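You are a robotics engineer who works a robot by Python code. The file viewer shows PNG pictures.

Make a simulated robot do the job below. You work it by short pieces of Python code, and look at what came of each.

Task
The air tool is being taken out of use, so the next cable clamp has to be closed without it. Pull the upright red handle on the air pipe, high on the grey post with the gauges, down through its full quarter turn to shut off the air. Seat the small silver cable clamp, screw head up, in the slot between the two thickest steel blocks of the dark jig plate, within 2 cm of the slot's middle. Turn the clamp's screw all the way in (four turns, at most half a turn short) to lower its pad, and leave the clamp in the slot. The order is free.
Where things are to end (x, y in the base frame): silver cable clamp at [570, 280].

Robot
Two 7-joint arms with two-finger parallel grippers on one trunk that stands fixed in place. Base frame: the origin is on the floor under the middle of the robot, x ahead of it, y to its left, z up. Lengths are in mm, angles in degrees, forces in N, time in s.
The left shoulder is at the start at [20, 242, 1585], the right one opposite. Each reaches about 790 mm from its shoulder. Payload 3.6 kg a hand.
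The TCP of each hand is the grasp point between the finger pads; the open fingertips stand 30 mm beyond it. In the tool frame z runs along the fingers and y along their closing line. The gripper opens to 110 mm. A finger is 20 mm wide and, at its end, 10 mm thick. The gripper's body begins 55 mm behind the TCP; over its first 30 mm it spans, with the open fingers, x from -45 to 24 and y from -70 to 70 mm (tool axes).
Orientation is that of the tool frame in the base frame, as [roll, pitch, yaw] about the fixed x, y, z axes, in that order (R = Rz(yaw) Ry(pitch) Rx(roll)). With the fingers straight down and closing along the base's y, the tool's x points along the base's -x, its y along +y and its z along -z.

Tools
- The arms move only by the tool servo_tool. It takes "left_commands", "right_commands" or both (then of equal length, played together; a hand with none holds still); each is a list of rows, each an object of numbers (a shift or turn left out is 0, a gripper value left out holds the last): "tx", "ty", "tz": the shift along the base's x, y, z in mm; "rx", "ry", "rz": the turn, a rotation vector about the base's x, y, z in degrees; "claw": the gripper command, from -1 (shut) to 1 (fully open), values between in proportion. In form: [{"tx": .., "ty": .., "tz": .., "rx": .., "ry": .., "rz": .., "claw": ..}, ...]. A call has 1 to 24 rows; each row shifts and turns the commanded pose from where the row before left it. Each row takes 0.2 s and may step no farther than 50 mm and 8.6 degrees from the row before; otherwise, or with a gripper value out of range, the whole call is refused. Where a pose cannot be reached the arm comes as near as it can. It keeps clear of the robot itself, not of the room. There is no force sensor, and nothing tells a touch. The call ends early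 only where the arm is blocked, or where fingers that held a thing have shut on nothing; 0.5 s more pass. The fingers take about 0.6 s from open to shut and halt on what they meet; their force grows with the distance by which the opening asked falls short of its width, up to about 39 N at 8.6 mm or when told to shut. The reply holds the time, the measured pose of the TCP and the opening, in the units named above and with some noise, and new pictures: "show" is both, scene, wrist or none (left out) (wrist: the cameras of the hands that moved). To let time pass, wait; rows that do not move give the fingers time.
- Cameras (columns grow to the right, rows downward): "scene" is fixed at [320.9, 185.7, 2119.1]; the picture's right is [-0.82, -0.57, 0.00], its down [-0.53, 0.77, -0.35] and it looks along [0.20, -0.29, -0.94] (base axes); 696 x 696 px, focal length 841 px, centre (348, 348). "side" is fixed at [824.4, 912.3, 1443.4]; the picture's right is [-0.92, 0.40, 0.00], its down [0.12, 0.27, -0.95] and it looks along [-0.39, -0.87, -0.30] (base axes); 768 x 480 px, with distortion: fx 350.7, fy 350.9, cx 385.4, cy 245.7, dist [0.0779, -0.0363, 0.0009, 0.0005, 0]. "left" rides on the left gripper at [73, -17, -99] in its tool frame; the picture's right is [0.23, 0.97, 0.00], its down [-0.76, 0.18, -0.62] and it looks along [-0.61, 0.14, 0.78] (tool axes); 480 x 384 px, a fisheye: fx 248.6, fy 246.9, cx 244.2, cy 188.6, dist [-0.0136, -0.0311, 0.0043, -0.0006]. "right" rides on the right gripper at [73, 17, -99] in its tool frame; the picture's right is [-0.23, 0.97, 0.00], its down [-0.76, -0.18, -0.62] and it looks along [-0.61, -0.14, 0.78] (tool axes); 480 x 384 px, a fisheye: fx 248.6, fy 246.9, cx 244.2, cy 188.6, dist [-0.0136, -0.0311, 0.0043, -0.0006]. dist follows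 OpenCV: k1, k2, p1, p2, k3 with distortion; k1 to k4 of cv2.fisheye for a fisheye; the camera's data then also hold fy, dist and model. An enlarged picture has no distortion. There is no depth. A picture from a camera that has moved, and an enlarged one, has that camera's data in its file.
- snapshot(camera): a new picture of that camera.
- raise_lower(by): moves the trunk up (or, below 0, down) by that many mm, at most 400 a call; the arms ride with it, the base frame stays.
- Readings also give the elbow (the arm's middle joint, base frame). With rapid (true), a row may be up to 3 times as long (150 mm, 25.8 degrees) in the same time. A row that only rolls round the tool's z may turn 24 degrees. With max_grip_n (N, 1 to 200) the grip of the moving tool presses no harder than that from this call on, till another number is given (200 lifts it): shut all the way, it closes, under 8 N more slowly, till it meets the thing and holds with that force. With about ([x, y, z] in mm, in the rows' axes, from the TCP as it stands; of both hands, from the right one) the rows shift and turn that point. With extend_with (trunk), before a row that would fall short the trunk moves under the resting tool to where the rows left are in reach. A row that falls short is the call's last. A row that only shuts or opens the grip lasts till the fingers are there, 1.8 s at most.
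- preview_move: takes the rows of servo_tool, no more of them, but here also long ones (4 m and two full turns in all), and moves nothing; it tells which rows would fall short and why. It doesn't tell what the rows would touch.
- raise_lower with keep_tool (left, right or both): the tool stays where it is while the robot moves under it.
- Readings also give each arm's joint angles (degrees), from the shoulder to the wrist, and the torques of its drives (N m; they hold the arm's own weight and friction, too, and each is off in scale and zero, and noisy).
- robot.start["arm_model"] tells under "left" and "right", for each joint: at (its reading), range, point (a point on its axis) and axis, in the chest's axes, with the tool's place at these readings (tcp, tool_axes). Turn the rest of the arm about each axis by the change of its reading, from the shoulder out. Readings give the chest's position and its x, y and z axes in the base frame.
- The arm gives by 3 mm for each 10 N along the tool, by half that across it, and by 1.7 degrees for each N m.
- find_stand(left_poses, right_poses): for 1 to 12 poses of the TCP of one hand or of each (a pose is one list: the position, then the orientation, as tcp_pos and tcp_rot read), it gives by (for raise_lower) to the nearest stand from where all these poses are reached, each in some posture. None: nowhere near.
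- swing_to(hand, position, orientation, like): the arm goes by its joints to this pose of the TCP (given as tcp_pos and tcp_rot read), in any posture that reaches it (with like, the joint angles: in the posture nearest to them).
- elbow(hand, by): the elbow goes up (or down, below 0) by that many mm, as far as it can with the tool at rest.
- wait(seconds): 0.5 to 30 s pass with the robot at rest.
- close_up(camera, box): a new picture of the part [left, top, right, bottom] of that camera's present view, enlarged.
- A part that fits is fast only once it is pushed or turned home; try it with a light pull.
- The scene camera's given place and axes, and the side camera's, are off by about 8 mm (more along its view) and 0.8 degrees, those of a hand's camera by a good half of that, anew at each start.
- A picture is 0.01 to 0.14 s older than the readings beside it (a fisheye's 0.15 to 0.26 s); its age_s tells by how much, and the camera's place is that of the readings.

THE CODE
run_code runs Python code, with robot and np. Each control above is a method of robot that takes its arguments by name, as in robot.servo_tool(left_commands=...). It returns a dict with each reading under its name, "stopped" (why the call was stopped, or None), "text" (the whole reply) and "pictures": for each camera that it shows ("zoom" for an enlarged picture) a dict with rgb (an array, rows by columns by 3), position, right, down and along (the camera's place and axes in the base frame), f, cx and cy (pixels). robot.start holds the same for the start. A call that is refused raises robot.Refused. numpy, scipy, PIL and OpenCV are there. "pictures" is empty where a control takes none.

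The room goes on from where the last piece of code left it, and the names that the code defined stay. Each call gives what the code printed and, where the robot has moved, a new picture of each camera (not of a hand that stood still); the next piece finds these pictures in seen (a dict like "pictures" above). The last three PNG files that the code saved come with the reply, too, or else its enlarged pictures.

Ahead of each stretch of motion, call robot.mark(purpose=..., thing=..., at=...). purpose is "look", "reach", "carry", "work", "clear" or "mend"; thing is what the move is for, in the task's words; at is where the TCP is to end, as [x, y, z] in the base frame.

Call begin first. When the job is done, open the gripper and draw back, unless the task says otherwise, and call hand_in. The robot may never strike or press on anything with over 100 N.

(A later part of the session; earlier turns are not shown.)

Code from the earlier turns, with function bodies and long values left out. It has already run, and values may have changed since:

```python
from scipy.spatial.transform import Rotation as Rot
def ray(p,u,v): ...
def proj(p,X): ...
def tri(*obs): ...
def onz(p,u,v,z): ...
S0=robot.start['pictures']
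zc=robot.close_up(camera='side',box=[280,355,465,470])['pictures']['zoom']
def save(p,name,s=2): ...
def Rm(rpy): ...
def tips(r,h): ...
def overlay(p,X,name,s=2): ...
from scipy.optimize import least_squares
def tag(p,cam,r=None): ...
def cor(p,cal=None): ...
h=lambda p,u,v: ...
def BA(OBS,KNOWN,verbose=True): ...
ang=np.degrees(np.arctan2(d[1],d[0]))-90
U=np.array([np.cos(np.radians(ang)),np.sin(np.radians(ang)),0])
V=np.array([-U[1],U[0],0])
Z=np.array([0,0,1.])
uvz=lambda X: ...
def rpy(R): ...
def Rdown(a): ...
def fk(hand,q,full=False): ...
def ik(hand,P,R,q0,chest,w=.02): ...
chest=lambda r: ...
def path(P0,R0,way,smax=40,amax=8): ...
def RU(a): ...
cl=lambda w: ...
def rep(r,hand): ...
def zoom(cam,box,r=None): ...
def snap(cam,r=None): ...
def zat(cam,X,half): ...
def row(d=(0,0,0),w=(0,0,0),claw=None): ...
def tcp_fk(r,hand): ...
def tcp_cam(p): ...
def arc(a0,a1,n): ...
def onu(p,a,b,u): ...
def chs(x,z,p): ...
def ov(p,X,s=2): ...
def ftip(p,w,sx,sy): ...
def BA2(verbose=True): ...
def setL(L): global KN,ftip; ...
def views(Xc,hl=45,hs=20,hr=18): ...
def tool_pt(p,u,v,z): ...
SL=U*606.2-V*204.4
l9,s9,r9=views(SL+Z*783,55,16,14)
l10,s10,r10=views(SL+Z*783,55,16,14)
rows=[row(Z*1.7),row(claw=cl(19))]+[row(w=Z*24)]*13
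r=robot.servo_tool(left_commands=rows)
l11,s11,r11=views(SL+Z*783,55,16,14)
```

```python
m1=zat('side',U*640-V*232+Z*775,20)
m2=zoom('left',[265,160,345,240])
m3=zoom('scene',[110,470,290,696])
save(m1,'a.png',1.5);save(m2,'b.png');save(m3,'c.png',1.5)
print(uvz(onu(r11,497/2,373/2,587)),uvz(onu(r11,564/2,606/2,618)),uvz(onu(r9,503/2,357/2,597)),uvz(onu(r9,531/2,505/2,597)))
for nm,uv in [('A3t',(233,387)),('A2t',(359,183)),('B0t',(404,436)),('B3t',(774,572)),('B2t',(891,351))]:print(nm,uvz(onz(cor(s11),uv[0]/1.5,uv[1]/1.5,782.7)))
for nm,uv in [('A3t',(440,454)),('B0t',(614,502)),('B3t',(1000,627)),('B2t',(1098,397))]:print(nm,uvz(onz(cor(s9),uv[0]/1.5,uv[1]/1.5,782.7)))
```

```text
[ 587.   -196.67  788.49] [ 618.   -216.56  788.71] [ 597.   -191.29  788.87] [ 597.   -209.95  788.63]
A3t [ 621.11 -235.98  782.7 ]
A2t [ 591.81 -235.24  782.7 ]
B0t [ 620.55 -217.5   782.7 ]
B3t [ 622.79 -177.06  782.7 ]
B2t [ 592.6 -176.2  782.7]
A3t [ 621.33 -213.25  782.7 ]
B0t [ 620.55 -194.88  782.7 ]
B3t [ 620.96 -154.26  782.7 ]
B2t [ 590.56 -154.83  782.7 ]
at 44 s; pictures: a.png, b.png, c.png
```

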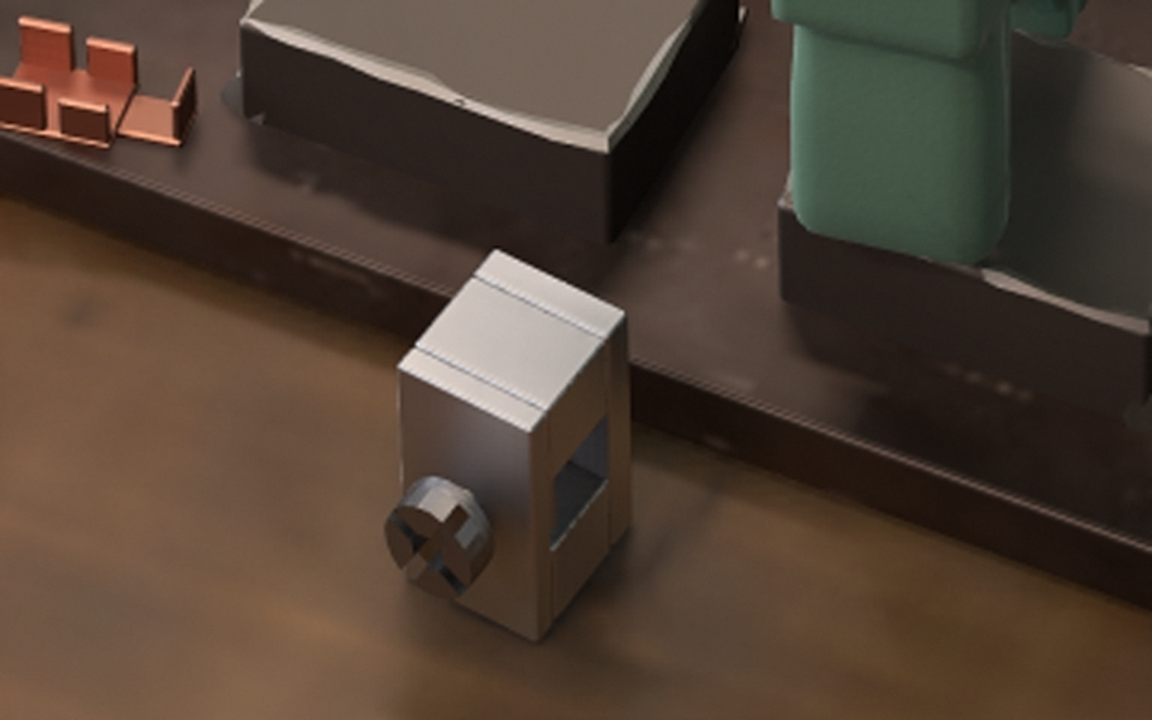

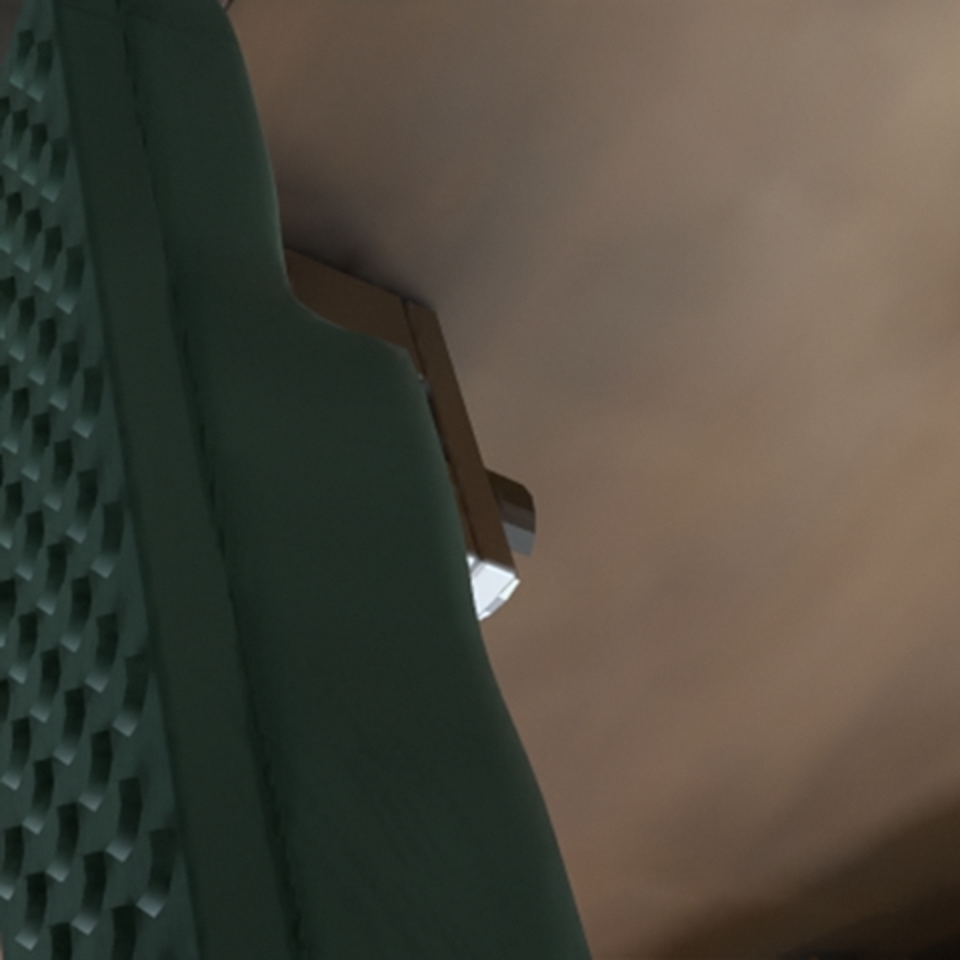

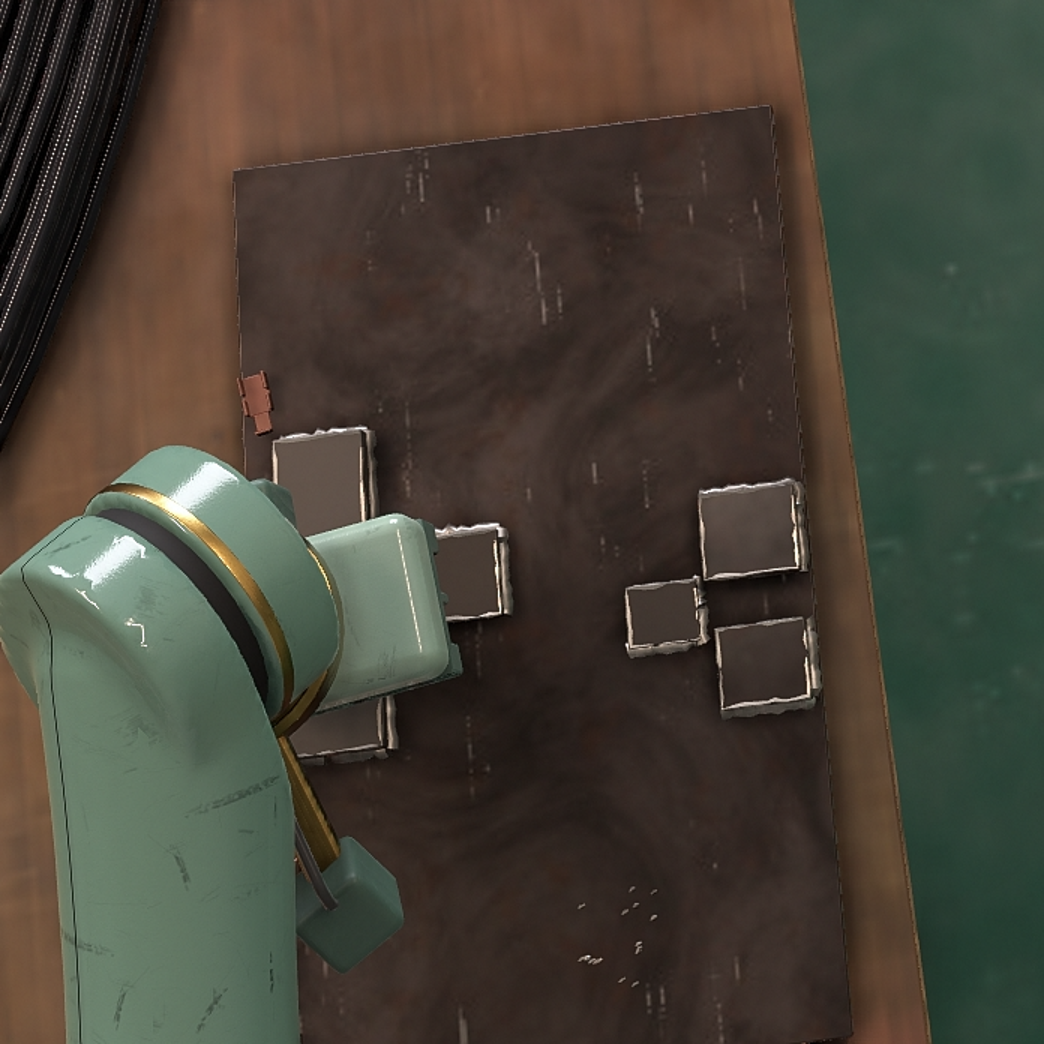

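```python
C=np.array([onz(cor(m1),a/1.5,b/1.5,788.3) for a,b in[(496,249),(626,313),(531,432),(397,367)]])
print([uvz(c) for c in C],uvz(onz(cor(m1),538/1.5,643/1.5,762.5)))
print(uvz(tri((cor(m1),496/1.5,249/1.5),h(cor(r11),618,815))[0]),uvz(tri((cor(m1),626/1.5,313/1.5),h(cor(r11),598,710))[0]),uvz(tri((cor(m1),397/1.5,367/1.5),h(cor(r11),633,857))[0]))
n_=(C[2]+C[3]-C[0]-C[1]);n_/=np.linalg.norm(n_);hc=np.degrees(np.arctan2(n_[1],n_[0]));e_=C[1]+C[2]-C[0]-C[3];print(hc,np.degrees(np.arctan2(e_[1],e_[0]))-90)
print('hand cam',uvz(onz(cor(m2),432/2,308/2,762.5-3.5)),uvz(tcp_cam(m2)))
for a,b in [(85,570),(128,440),(60,597),(10,592),(115,490)]:print('cable',uvz(onz(cor(S0['scene']),a,b,775)))
print('cable top',uvz(tri(h(cor(zc),310,828),(cor(S0['scene']),66,566))[0]))
def Rtilt(hd,t): # t>0: fingers point down and against the heading
    R=Rdown(hd);return Rot.from_rotvec(-R[:,1]*np.radians(t)).as_matrix()@R
print(Rtilt(45,40))
Pn=np.array(r['left_tcp_pos']);Rn=Rm(r['left_tcp_rot'])
for t in(35,40,45):
    R1=Rtilt(hc,t);R2=Rtilt(ang,t-90);ft=(C[2]+C[3])/2;ft[2]=772
    way=[(Pn+Z*30,Rdown(hc)),(ft-R1[:,2]*55,R1),(ft-R1[:,2]*30,R1),(ft-R1[:,2]*30+Z*40,R1),(SL+Z*815-R2[:,2]*30,R2),(SL+Z*787-R2[:,2]*30,R2)]
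    print(t,robot.preview_move(left_commands=path(Pn,Rn,way,1000,50))['text'])
    q=np.array(r['left_joint angles'])
    for P,R in way:q,e=ik('left',P,R,q,chest(r));print('  ',q,round(e,1),uvz(chest(r)[0]+chest(r)[1].T@fk('left',q,True)[2][3]))
```

```text
[array([ 641.65, -238.47,  788.3 ]), array([ 644.12, -223.31,  788.3 ]), array([ 660.37, -225.79,  788.3 ]), array([ 658.12, -241.12,  788.3 ])] [ 660.15 -225.76  762.5 ]
[ 641.89 -238.57  788.6 ] [ 644.39 -223.29  788.6 ] [ 658.23 -241.    788.4 ]
35.91863717098175 36.039114264698895
hand cam [ 661.1  -223.84  759.  ] [ 607.34 -203.97  814.66]
cable [ 714.7  -287.33  775.  ]
cable [ 633.67 -481.94  775.  ]
cable [ 754.51 -253.47  775.  ]
cable [ 828.98 -273.39  775.  ]
cable [ 660.34 -403.68  775.  ]
cable top [ 736.24 -292.89  795.7 ]
[[ 0.54  0.71 -0.45]
 [ 0.54 -0.71 -0.45]
 [-0.64 -0.   -0.77]]
35 every row is in reach
   [ 122.92   54.34  -90.32  102.46 -122.84  118.43   44.4 ] 0.0 [ 594.56   82.86 1001.26]
   [ 117.51   21.84 -113.37   18.91 -116.73  157.38  -32.53] 0.4 [560.85 -88.49 977.67]
   [ 115.08   29.83 -100.96   35.79 -114.68  145.04  -12.78] 0.0 [578.05 -50.41 970.47]
   [ 120.31   29.43 -105.27   35.51 -115.47  151.35  -17.08] 0.0 [576.52 -51.08 994.41]
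   [ 144.55   34.27 -130.26  131.69 -164.    122.38   97.47] 0.1 [ 565.72   -0.19 1091.25]
   [ 142.73   31.19 -134.78  130.89 -164.    118.33  104.52] 0.0 [ 564.04  -17.45 1085.64]
40 left hand would fall short: row 4 (row 4: joint 6 at its end (1 is at the shoulder); short by 8.0 mm and 3.0 degrees; another posture of the arm reaches the last pose; with extend_with the robot looks for a place from which the rows are in reach)
   [ 122.92   54.34  -90.32  102.46 -122.84  118.43   44.4 ] 0.0 [ 594.56   82.86 1001.26]
   [ 117.59   18.1  -139.26   12.28  -97.5   164.    -43.88] 11.0 [554.7  -99.92 967.78]
   [ 115.37   17.28 -140.65   12.29  -95.63  164.    -44.11] 0.4 [ 552.57 -103.14  955.62]
   [ 122.42   18.59 -147.     18.85  -89.93  164.    -42.17] 1.1 [556.9  -94.24 990.71]
   [ 140.4    40.02 -122.55  130.63 -164.    124.32   89.5 ] 0.0 [ 578.06   22.11 1069.21]
   [ 139.12   37.63 -127.41  130.15 -164.    119.81   96.4 ] 0.0 [ 577.61    8.96 1064.95]
45 left hand would fall short: row 4, 5, 6 (row 4: joint 6 at its end (1 is at the shoulder); short by 16.0 mm and 7.0 degrees; another posture of the arm reaches the last pose; with extend_with the robot looks for a place from which the rows are in reach)
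   [ 122.92   54.34  -90.32  102.46 -122.84  118.43   44.4 ] 0.0 [ 594.56   82.86 1001.26]
   [ 117.88   18.61 -147.     13.85  -88.15  164.    -44.16] 22.6 [557.63 -94.8  966.84]
   [ 115.98   18.04 -147.     14.63  -87.59  164.    -44.12] 10.9 [555.99 -97.38 956.86]
   [ 122.52   19.88 -147.     21.02  -87.69  164.    -41.38] 11.8 [560.26 -88.03 990.9 ]
   [ 135.07   44.7  -113.79  129.17 -164.    126.81   81.56] 0.0 [ 586.88   39.68 1045.39]
   [ 134.05   43.13 -118.72  128.98 -164.    122.01   88.08] 0.0 [ 587.36   30.94 1040.9 ]
at 44 s; pictures: scene, side
```

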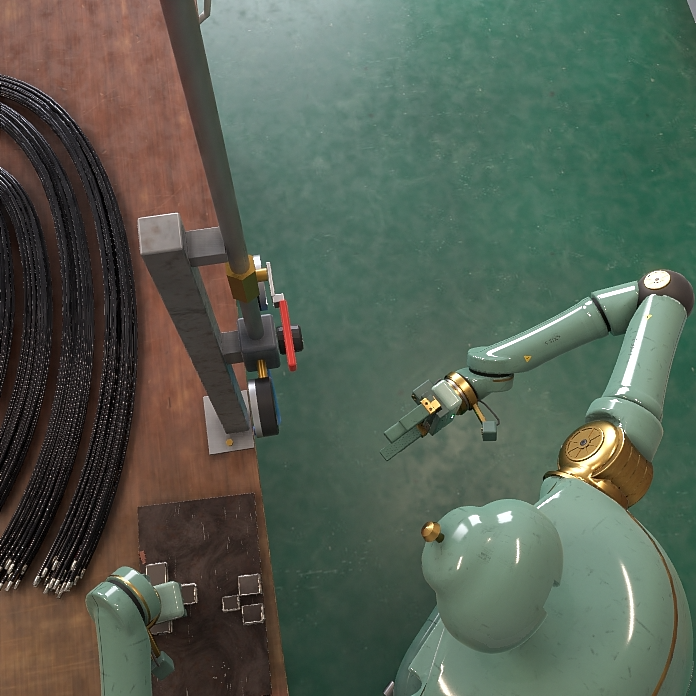

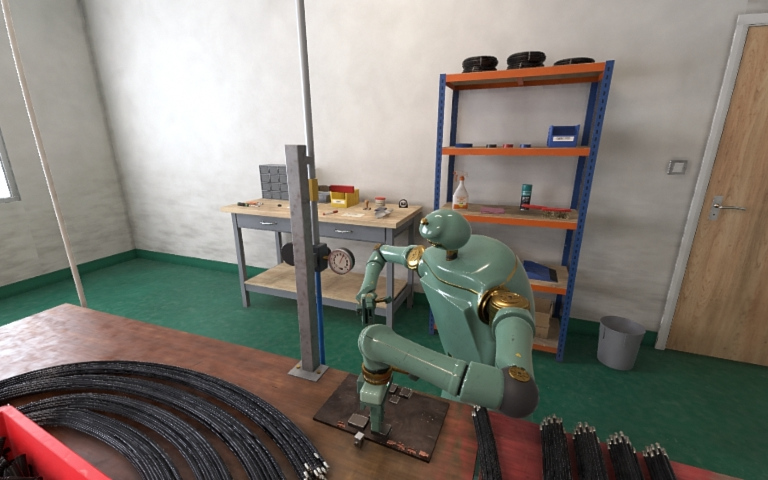

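```python
robot.mark(purpose='mend',thing='dark jig plate',at=(U*606-V*170+Z*802).tolist())
r=robot.servo_tool(left_commands=[row(V*4+Z*2,-Z*4.1,cl(44)),row(V*6,-Z*4.1),row(V*2-Z*2)],max_grip_n=200);rep(r,'left')
if r['left_grip_width']>41:
    r=robot.servo_tool(left_commands=[row(-Z*7),row(-Z*6),row(claw=-1)]);rep(r,'left')
    if 25<r['left_grip_width']<33:
        r=robot.servo_tool(left_commands=[row(V*a-U*a/20,Z*a/10) for a in(2,4,5,5,4,3)]);rep(r,'left')
l12,s12,r12=views(SL+Z*783,55,16,14)
```

```text
None t 44.9 pos [566.1 292.3 813.9] uvz [ 607.53 -191.86  813.9 ] rot [180.0, 0.0, 132.8] w 43.9 
  q [109.6, 56.7, -78.5, 105.5, -131.9, 122.4, 139.0] tq [12.9, -0.08, 6.76, -0.65, -0.02, -0.04, -0.02] chest [142.7, -0.3, 974.2]
None t 46.3 pos [565.3 293.2 800.3] uvz [ 607.6  -190.66  800.3 ] rot [-179.8, -0.1, 132.7] w 30.9 
  q [107.7, 56.8, -78.3, 105.8, -132.2, 120.8, 139.9] tq [13.69, 1.12, 7.03, -0.95, -0.74, -0.54, -0.02] chest [142.4, -0.3, 974.2]
None t 47.9 pos [551.9 306.  801.2] uvz [ 607.12 -172.13  801.2 ] rot [179.9, 0.4, 134.9] w 31.0 
  q [106.7, 60.7, -77.1, 109.2, -131.9, 120.3, 142.0] tq [10.43, 4.58, 5.81, -0.25, 0.44, 1.48, -0.17] chest [143.2, -0.4, 974.9]
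at 48 s; pictures: scene, left, side, a.png, b.png, c.png
```

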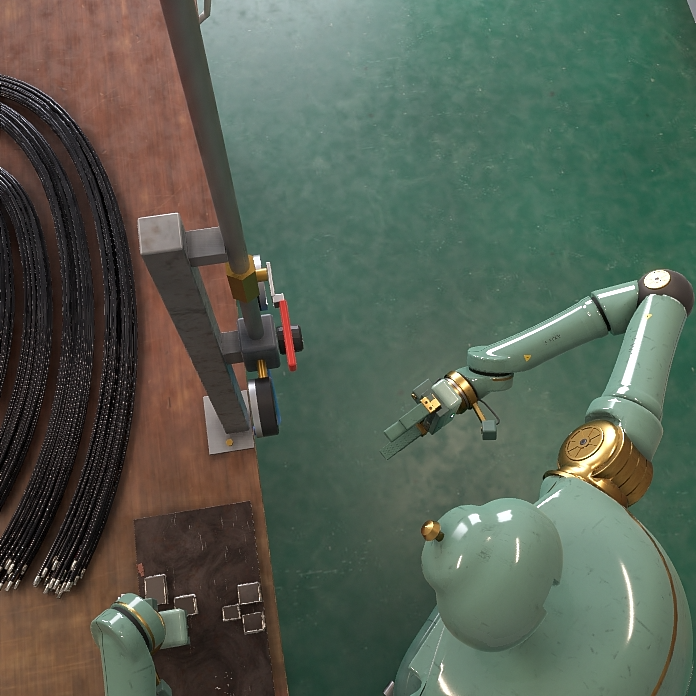

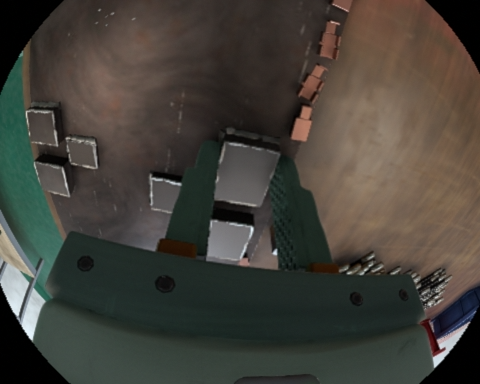

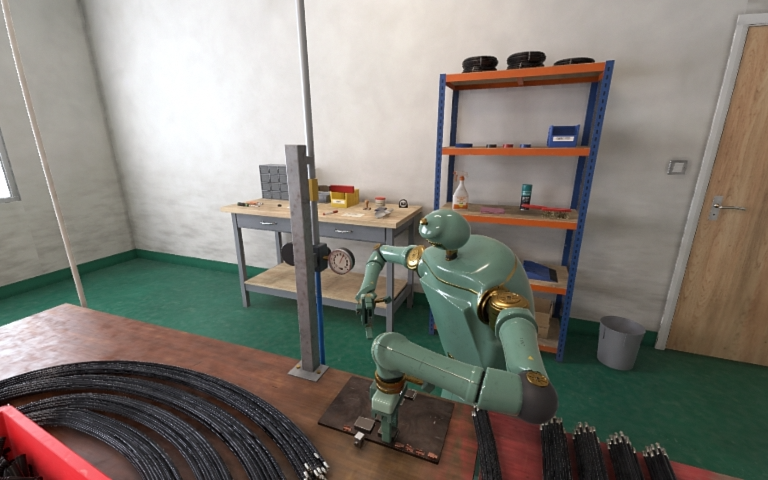

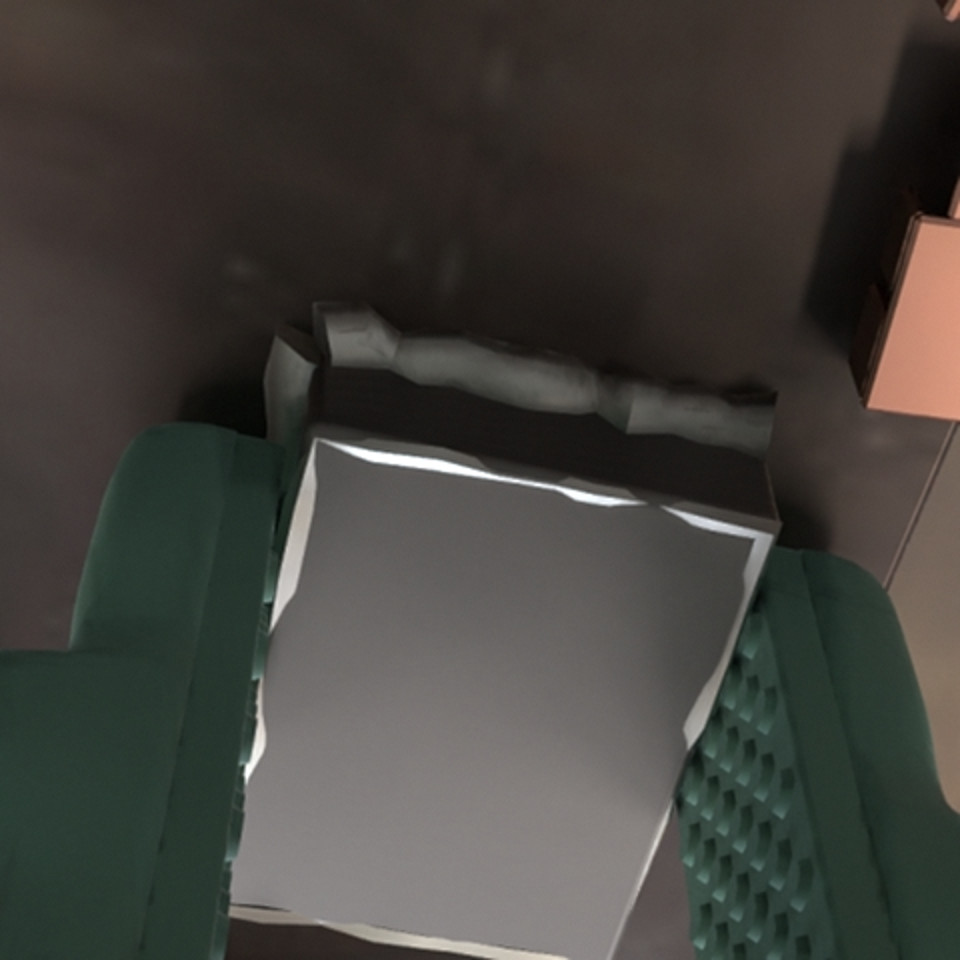

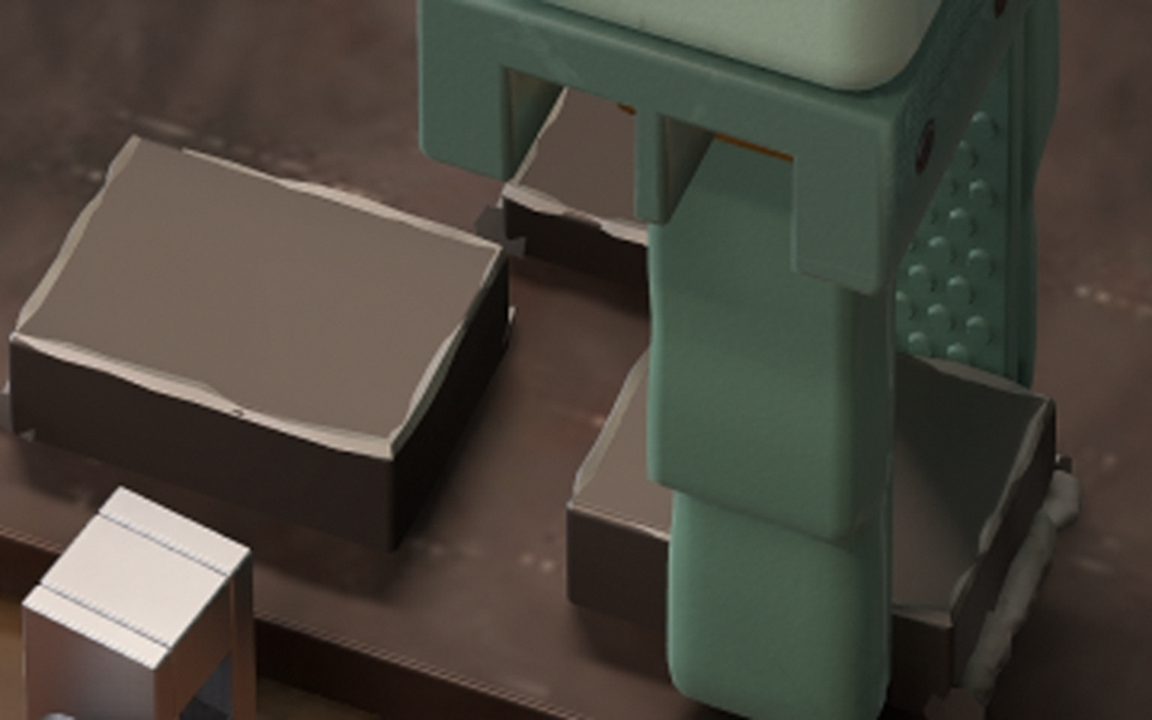

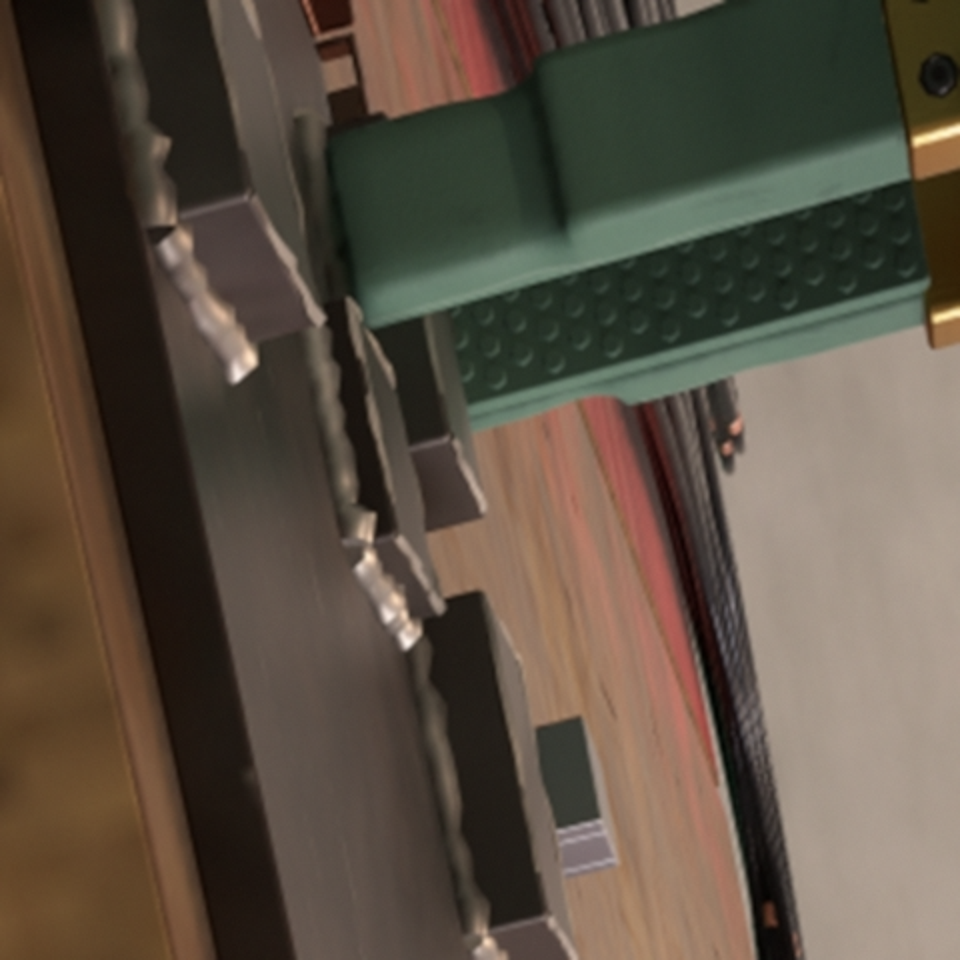

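```python
r=robot.servo_tool(left_commands=[row(V*4.5-U*.5),row(),row(-V*3),row(claw=cl(40)),row(Z*12),row(Z*20)]);rep(r,'left')
tt=33;R1=Rtilt(hc,tt)
corner=(C[2]+C[3])/2-n_*6.5;corner[2]=779.3
Ppick=corner+R1[:,0]*10-R1[:,2]*30-Z*3.5
robot.mark(purpose='mend',thing='silver cable clamp',at=Ppick.tolist())
Pn=(np.array(r['left_tcp_pos'])+tcp_cam(snap('left')))/2;Rn=Rm(r['left_tcp_rot'])
rows=path(Pn,Rn,[(Ppick+Z*30,R1)],30,8)
rows[1]['claw']=cl(30)
print(Pn,Ppick,len(rows),robot.preview_move(left_commands=rows+[row(-Z*30)])['text'])
```

```text
None t 49.8 pos [547.3 308.2 833.2] uvz [ 605.41 -167.33  833.2 ] rot [179.8, -0.1, 134.9] w 39.9 
  q [111.5, 60.8, -77.3, 109.2, -131.7, 125.9, 139.0] tq [12.48, 0.64, 6.94, -0.72, 0.01, 0.03, -0.02] chest [143.3, -0.1, 974.3]
[547.25 308.93 832.97] [646.86 309.95 795.51] 13 every row is in reach
at 50 s; pictures: scene, left, side
```

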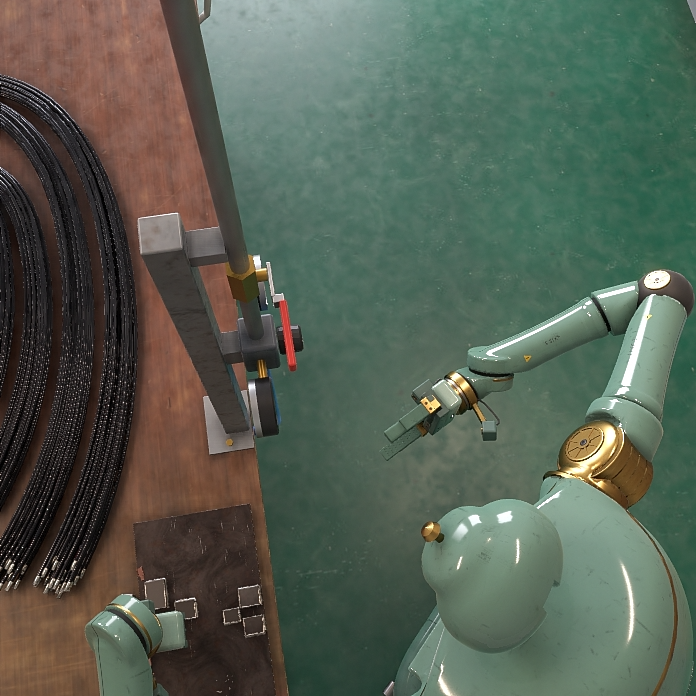

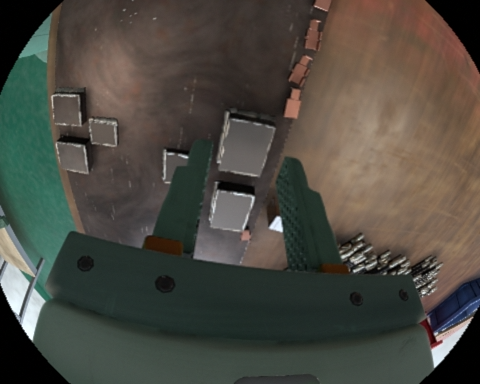

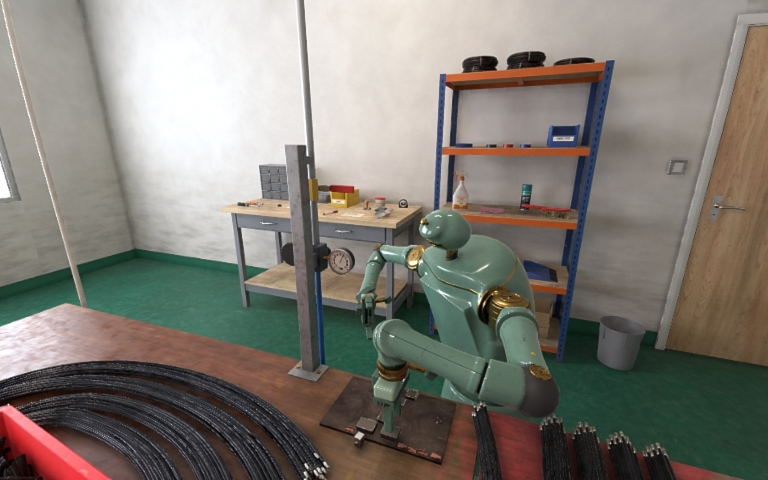

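```python
r=robot.servo_tool(left_commands=rows);rep(r,'left')
l13,s13,r13=views(corner+Z*8,55,20,14);print(tcp_cam(l13),rpy(R1))
overlay(cor(l13),np.vstack([C-Z*3.5,corner-Z*3.5]),'a.png');save(s13,'b.png',1.5);save(r13,'c.png')
```

```text
None t 52.9 pos [647.3 310.  824.4] uvz [ 677.6  -236.56  824.4 ] rot [-179.6, 33.0, 36.0] w 30.0 
  q [120.1, 30.4, -105.9, 38.4, -110.8, 144.4, -10.8] tq [18.62, -1.38, 3.91, -1.83, 0.32, 0.33, -0.01] chest [143.2, 0.1, 974.3]
[646.98 312.39 825.33] [180.0, 33.00000000000001, 35.91863717098175]
at 53 s; pictures: scene, left, side, a.png, b.png, c.png
```

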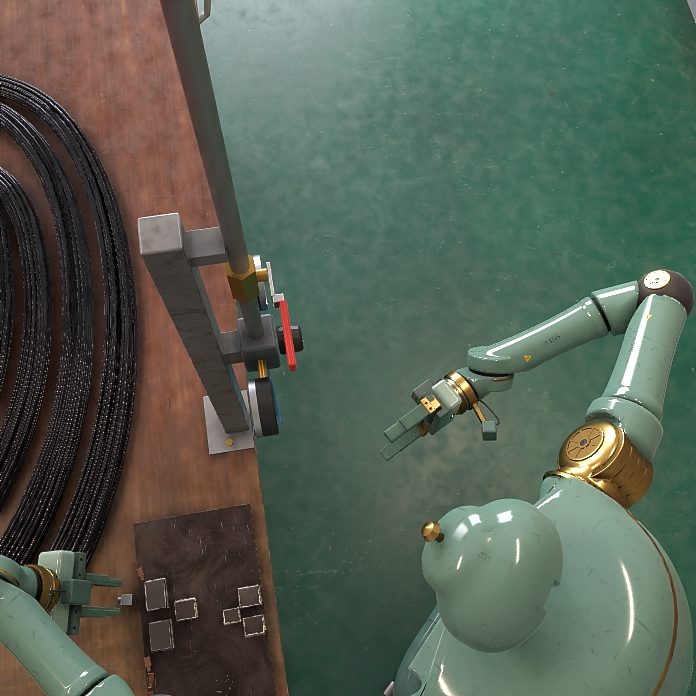

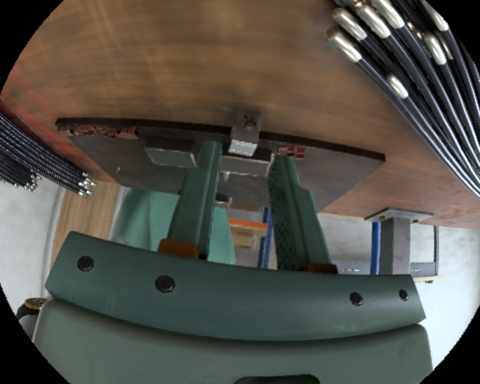

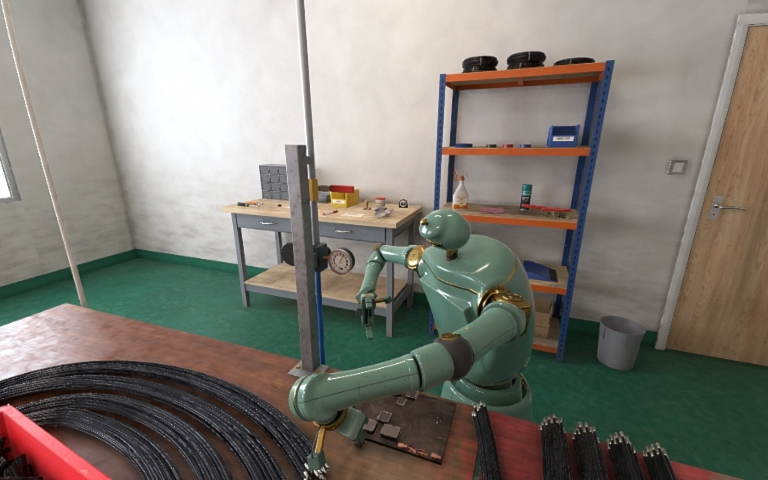

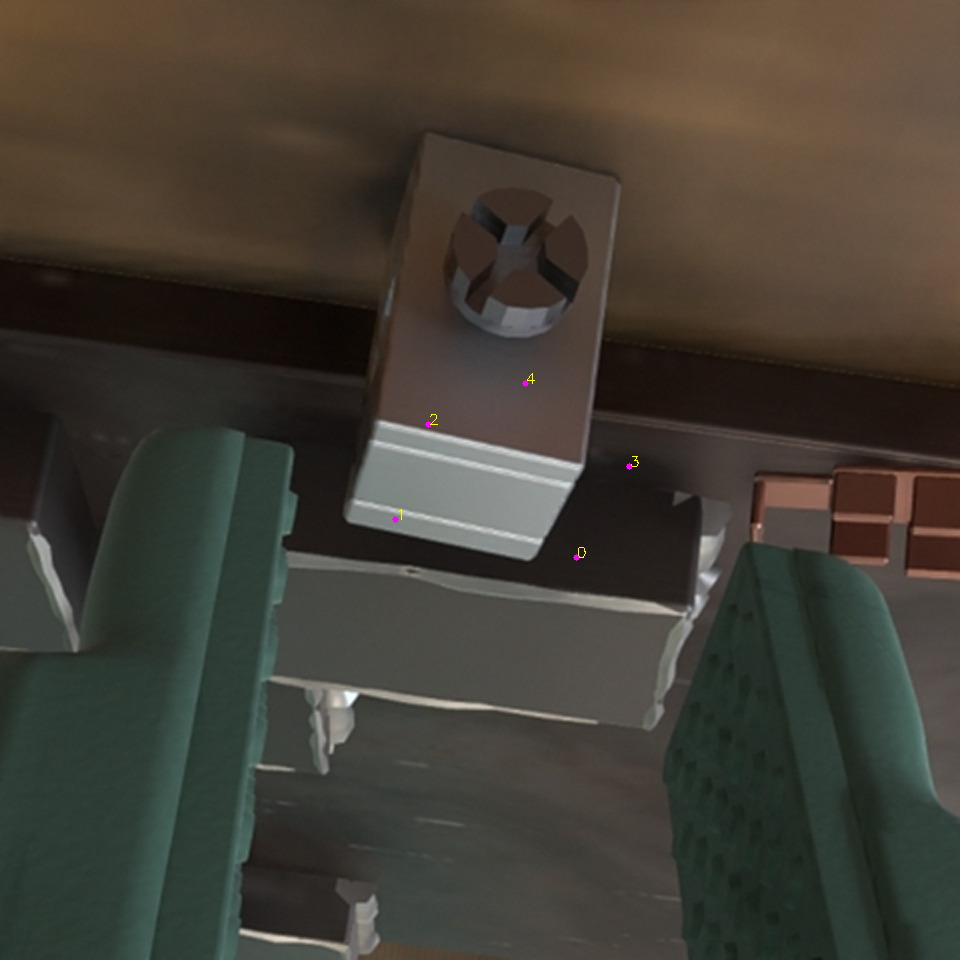

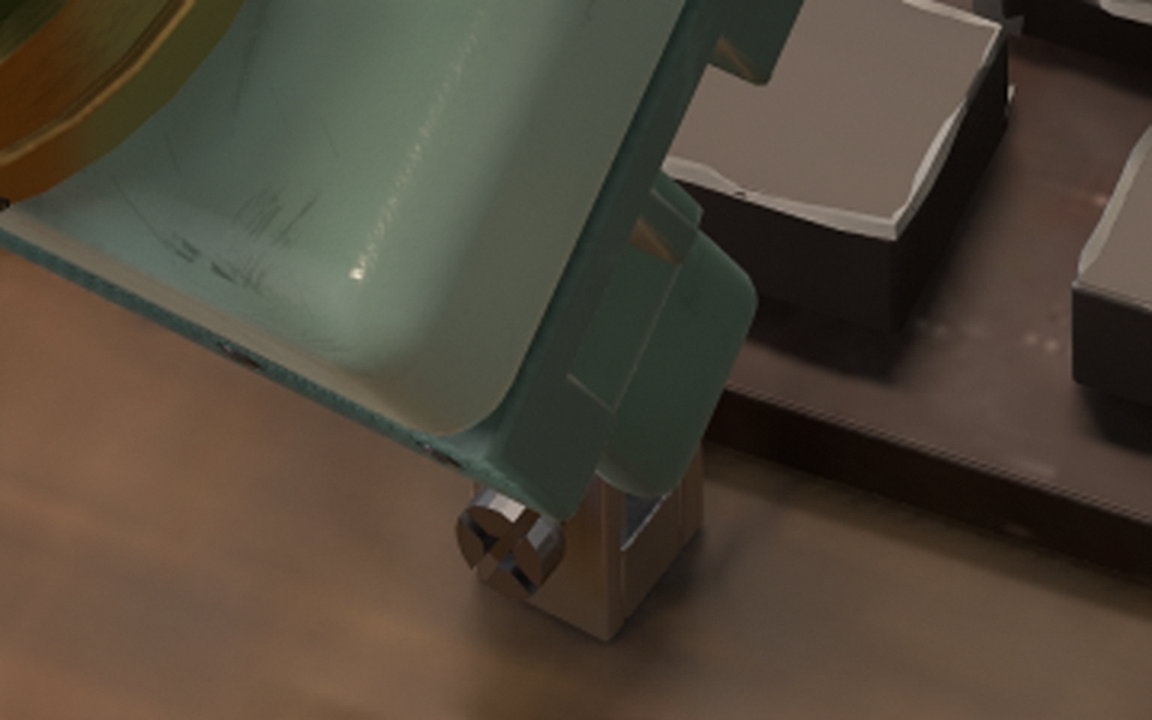

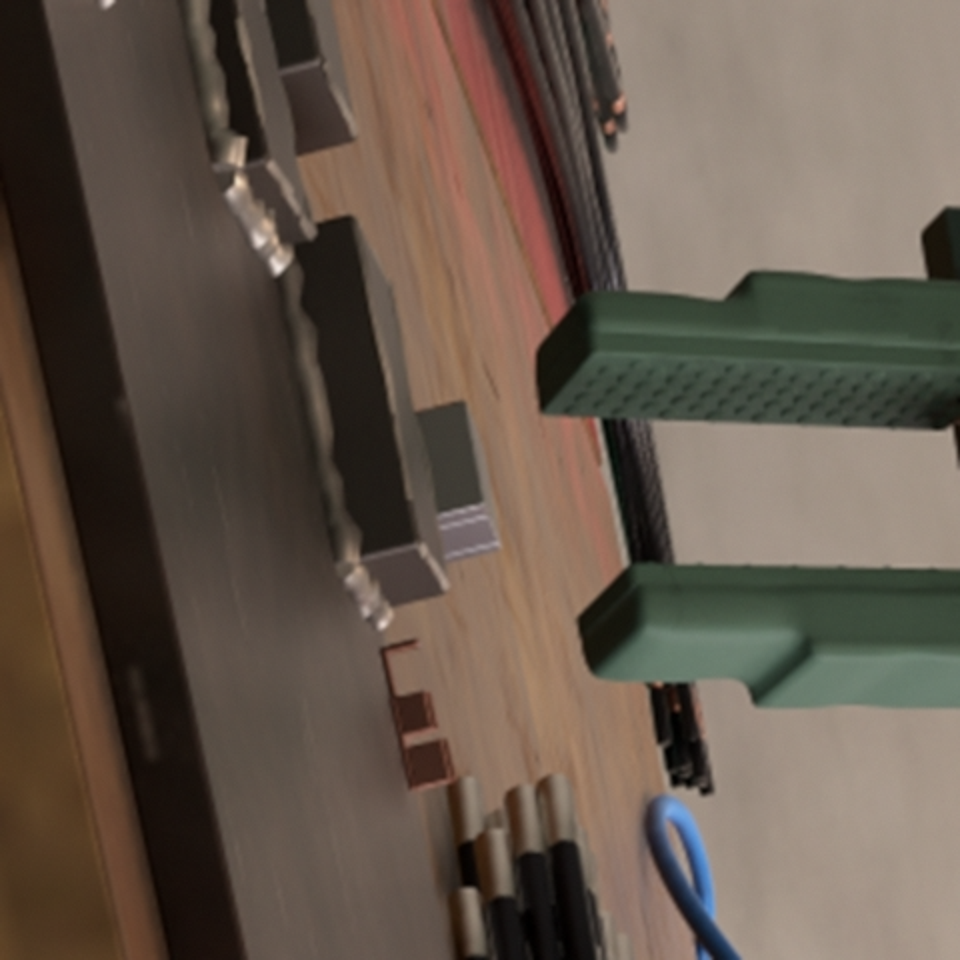

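```python
def fitbox(p,pts,R0,free_rot=False):
    # pts: [(model xyz,(u,v) at 2x)], returns origin relative to TCP (base axes) and rotation
    q=cor(p);T=tcp_cam(p)
    def f(x):
        R=Rot.from_rotvec(np.radians(x[3:])).as_matrix()@R0
        return np.r_[(proj(q,np.array([T+x[:3]+R@np.array(m) for m,_ in pts]))-np.array([uv for _,uv in pts])/2).ravel(),x[3:]*(.02 if free_rot else 20)]
    s=least_squares(f,np.r_[p['Rt'][:,2]*40,0,0,0]);return s.x,np.abs(s.fun).max()
b_=np.cross(Z,n_);Rc=np.stack([n_,b_,Z],1)
pts=[((0,7.85,-12.95),(425,131)),((0,-7.85,-12.95),(621,178)),((0,7.85,12.95),(376,420)),((0,-7.85,12.95),(585,465)),((-16.3,7.85,12.95),(343,520)),((-16.3,-7.85,12.95),(534,561))]
for fr in(False,True):
    x,e=fitbox(l13,pts,Rc,fr);print(x,e,'top centre rel. finger corner (n,b,z)',Rc.T@(x[:3]-l13['Rt']@[-10,0,30]))
m4=zoom('scene',[85,560,155,630]);save(m4,'a.png',1.5)
for nm,uv,u in[('hi+',(591,350),655),('lo+',(541,413),671.5),('hi-',(635,563),650),('C1',(465,402),644.3)]:print(nm,uvz(onu(r13,uv[0]/2,uv[1]/2,u)))
```

```text
[-16.11  -9.29 -51.84  -0.02   0.    -0.01] 2.014239957826561 top centre rel. finger corner (n,b,z) [  6.23   1.75 -32.13]
[-15.7   -9.   -51.64  -1.31   1.1   -0.58] 0.676374511742182 top centre rel. finger corner (n,b,z) [  6.73   1.74 -31.93]
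hi+ [ 655.   -216.39  806.35]
lo+ [ 671.5  -218.57  796.27]
hi- [ 650.   -248.46  806.99]
C1 [ 644.3  -222.24  787.03]
at 53 s; pictures: a.png
```

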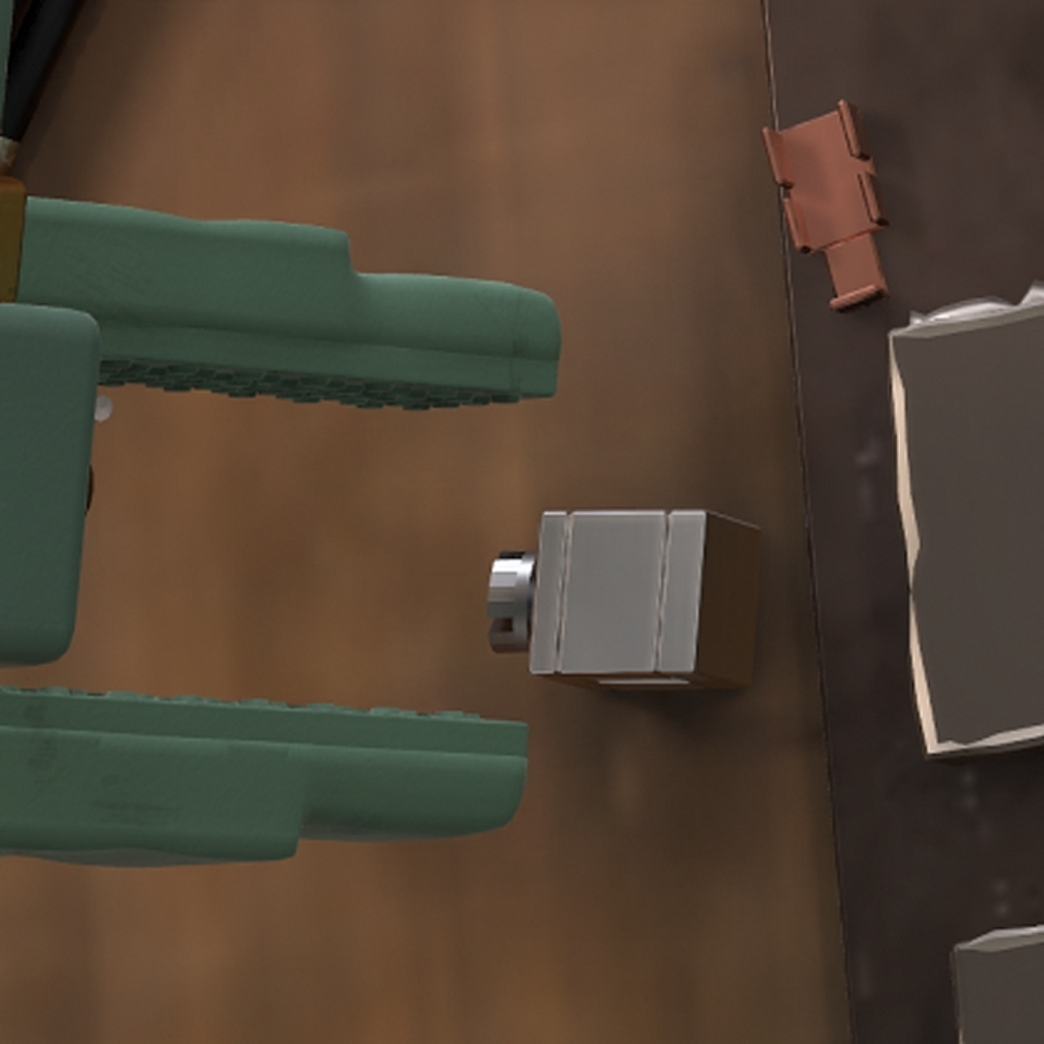

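```python
r=robot.servo_tool(left_commands=[row(b_*1.7-n_*.8-Z*9),row(-Z*12),row(-Z*7.3),row(),row(claw=-1)],max_grip_n=25);rep(r,'left')
l14=zoom('left',[190,95,300,205]);m5=zoom('scene',[85,560,155,630])
if 13<r['left_grip_width']<17:
    r=robot.servo_tool(left_commands=[row(Z*6),row(Z*14),row(Z*16-n_*4)]);rep(r,'left')
l15=zoom('left',[190,95,300,205]);m6=zoom('scene',[85,560,155,630])
save(np.hstack([l14['rgb'],l15['rgb']]),'a.png',2);save(np.hstack([m5['rgb'],m6['rgb']]),'b.png',1)
print([uvz(onz(cor(s13),a/1.5,b/1.5,782.7)) for a,b in[(897,238),(1073,285),(1005,28)]])
```

```text
None t 54.8 pos [645.4 310.5 797.1] uvz [ 676.6  -234.87  797.1 ] rot [-179.5, 33.2, 36.3] w 15.4 
  q [116.7, 31.4, -103.5, 39.8, -109.9, 140.0, -7.5] tq [17.63, -0.65, 3.53, -1.66, 0.11, 0.15, -0.05] chest [143.1, -0.3, 974.4]
None t 56.5 pos [641.6 308.  834.1] uvz [ 672.14 -233.96  834.1 ] rot [-179.5, 33.1, 36.2] w 15.4 
  q [121.4, 32.9, -104.9, 43.5, -110.3, 143.8, -7.2] tq [18.61, -0.84, 4.37, -1.66, 0.41, 0.52, -0.11] chest [143.4, -0.1, 974.3]
[array([ 623.36, -211.22,  782.7 ]), array([ 622.39, -192.78,  782.7 ]), array([ 594.45, -211.76,  782.7 ])]
at 57 s; pictures: scene, left, side, a.png, b.png
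```

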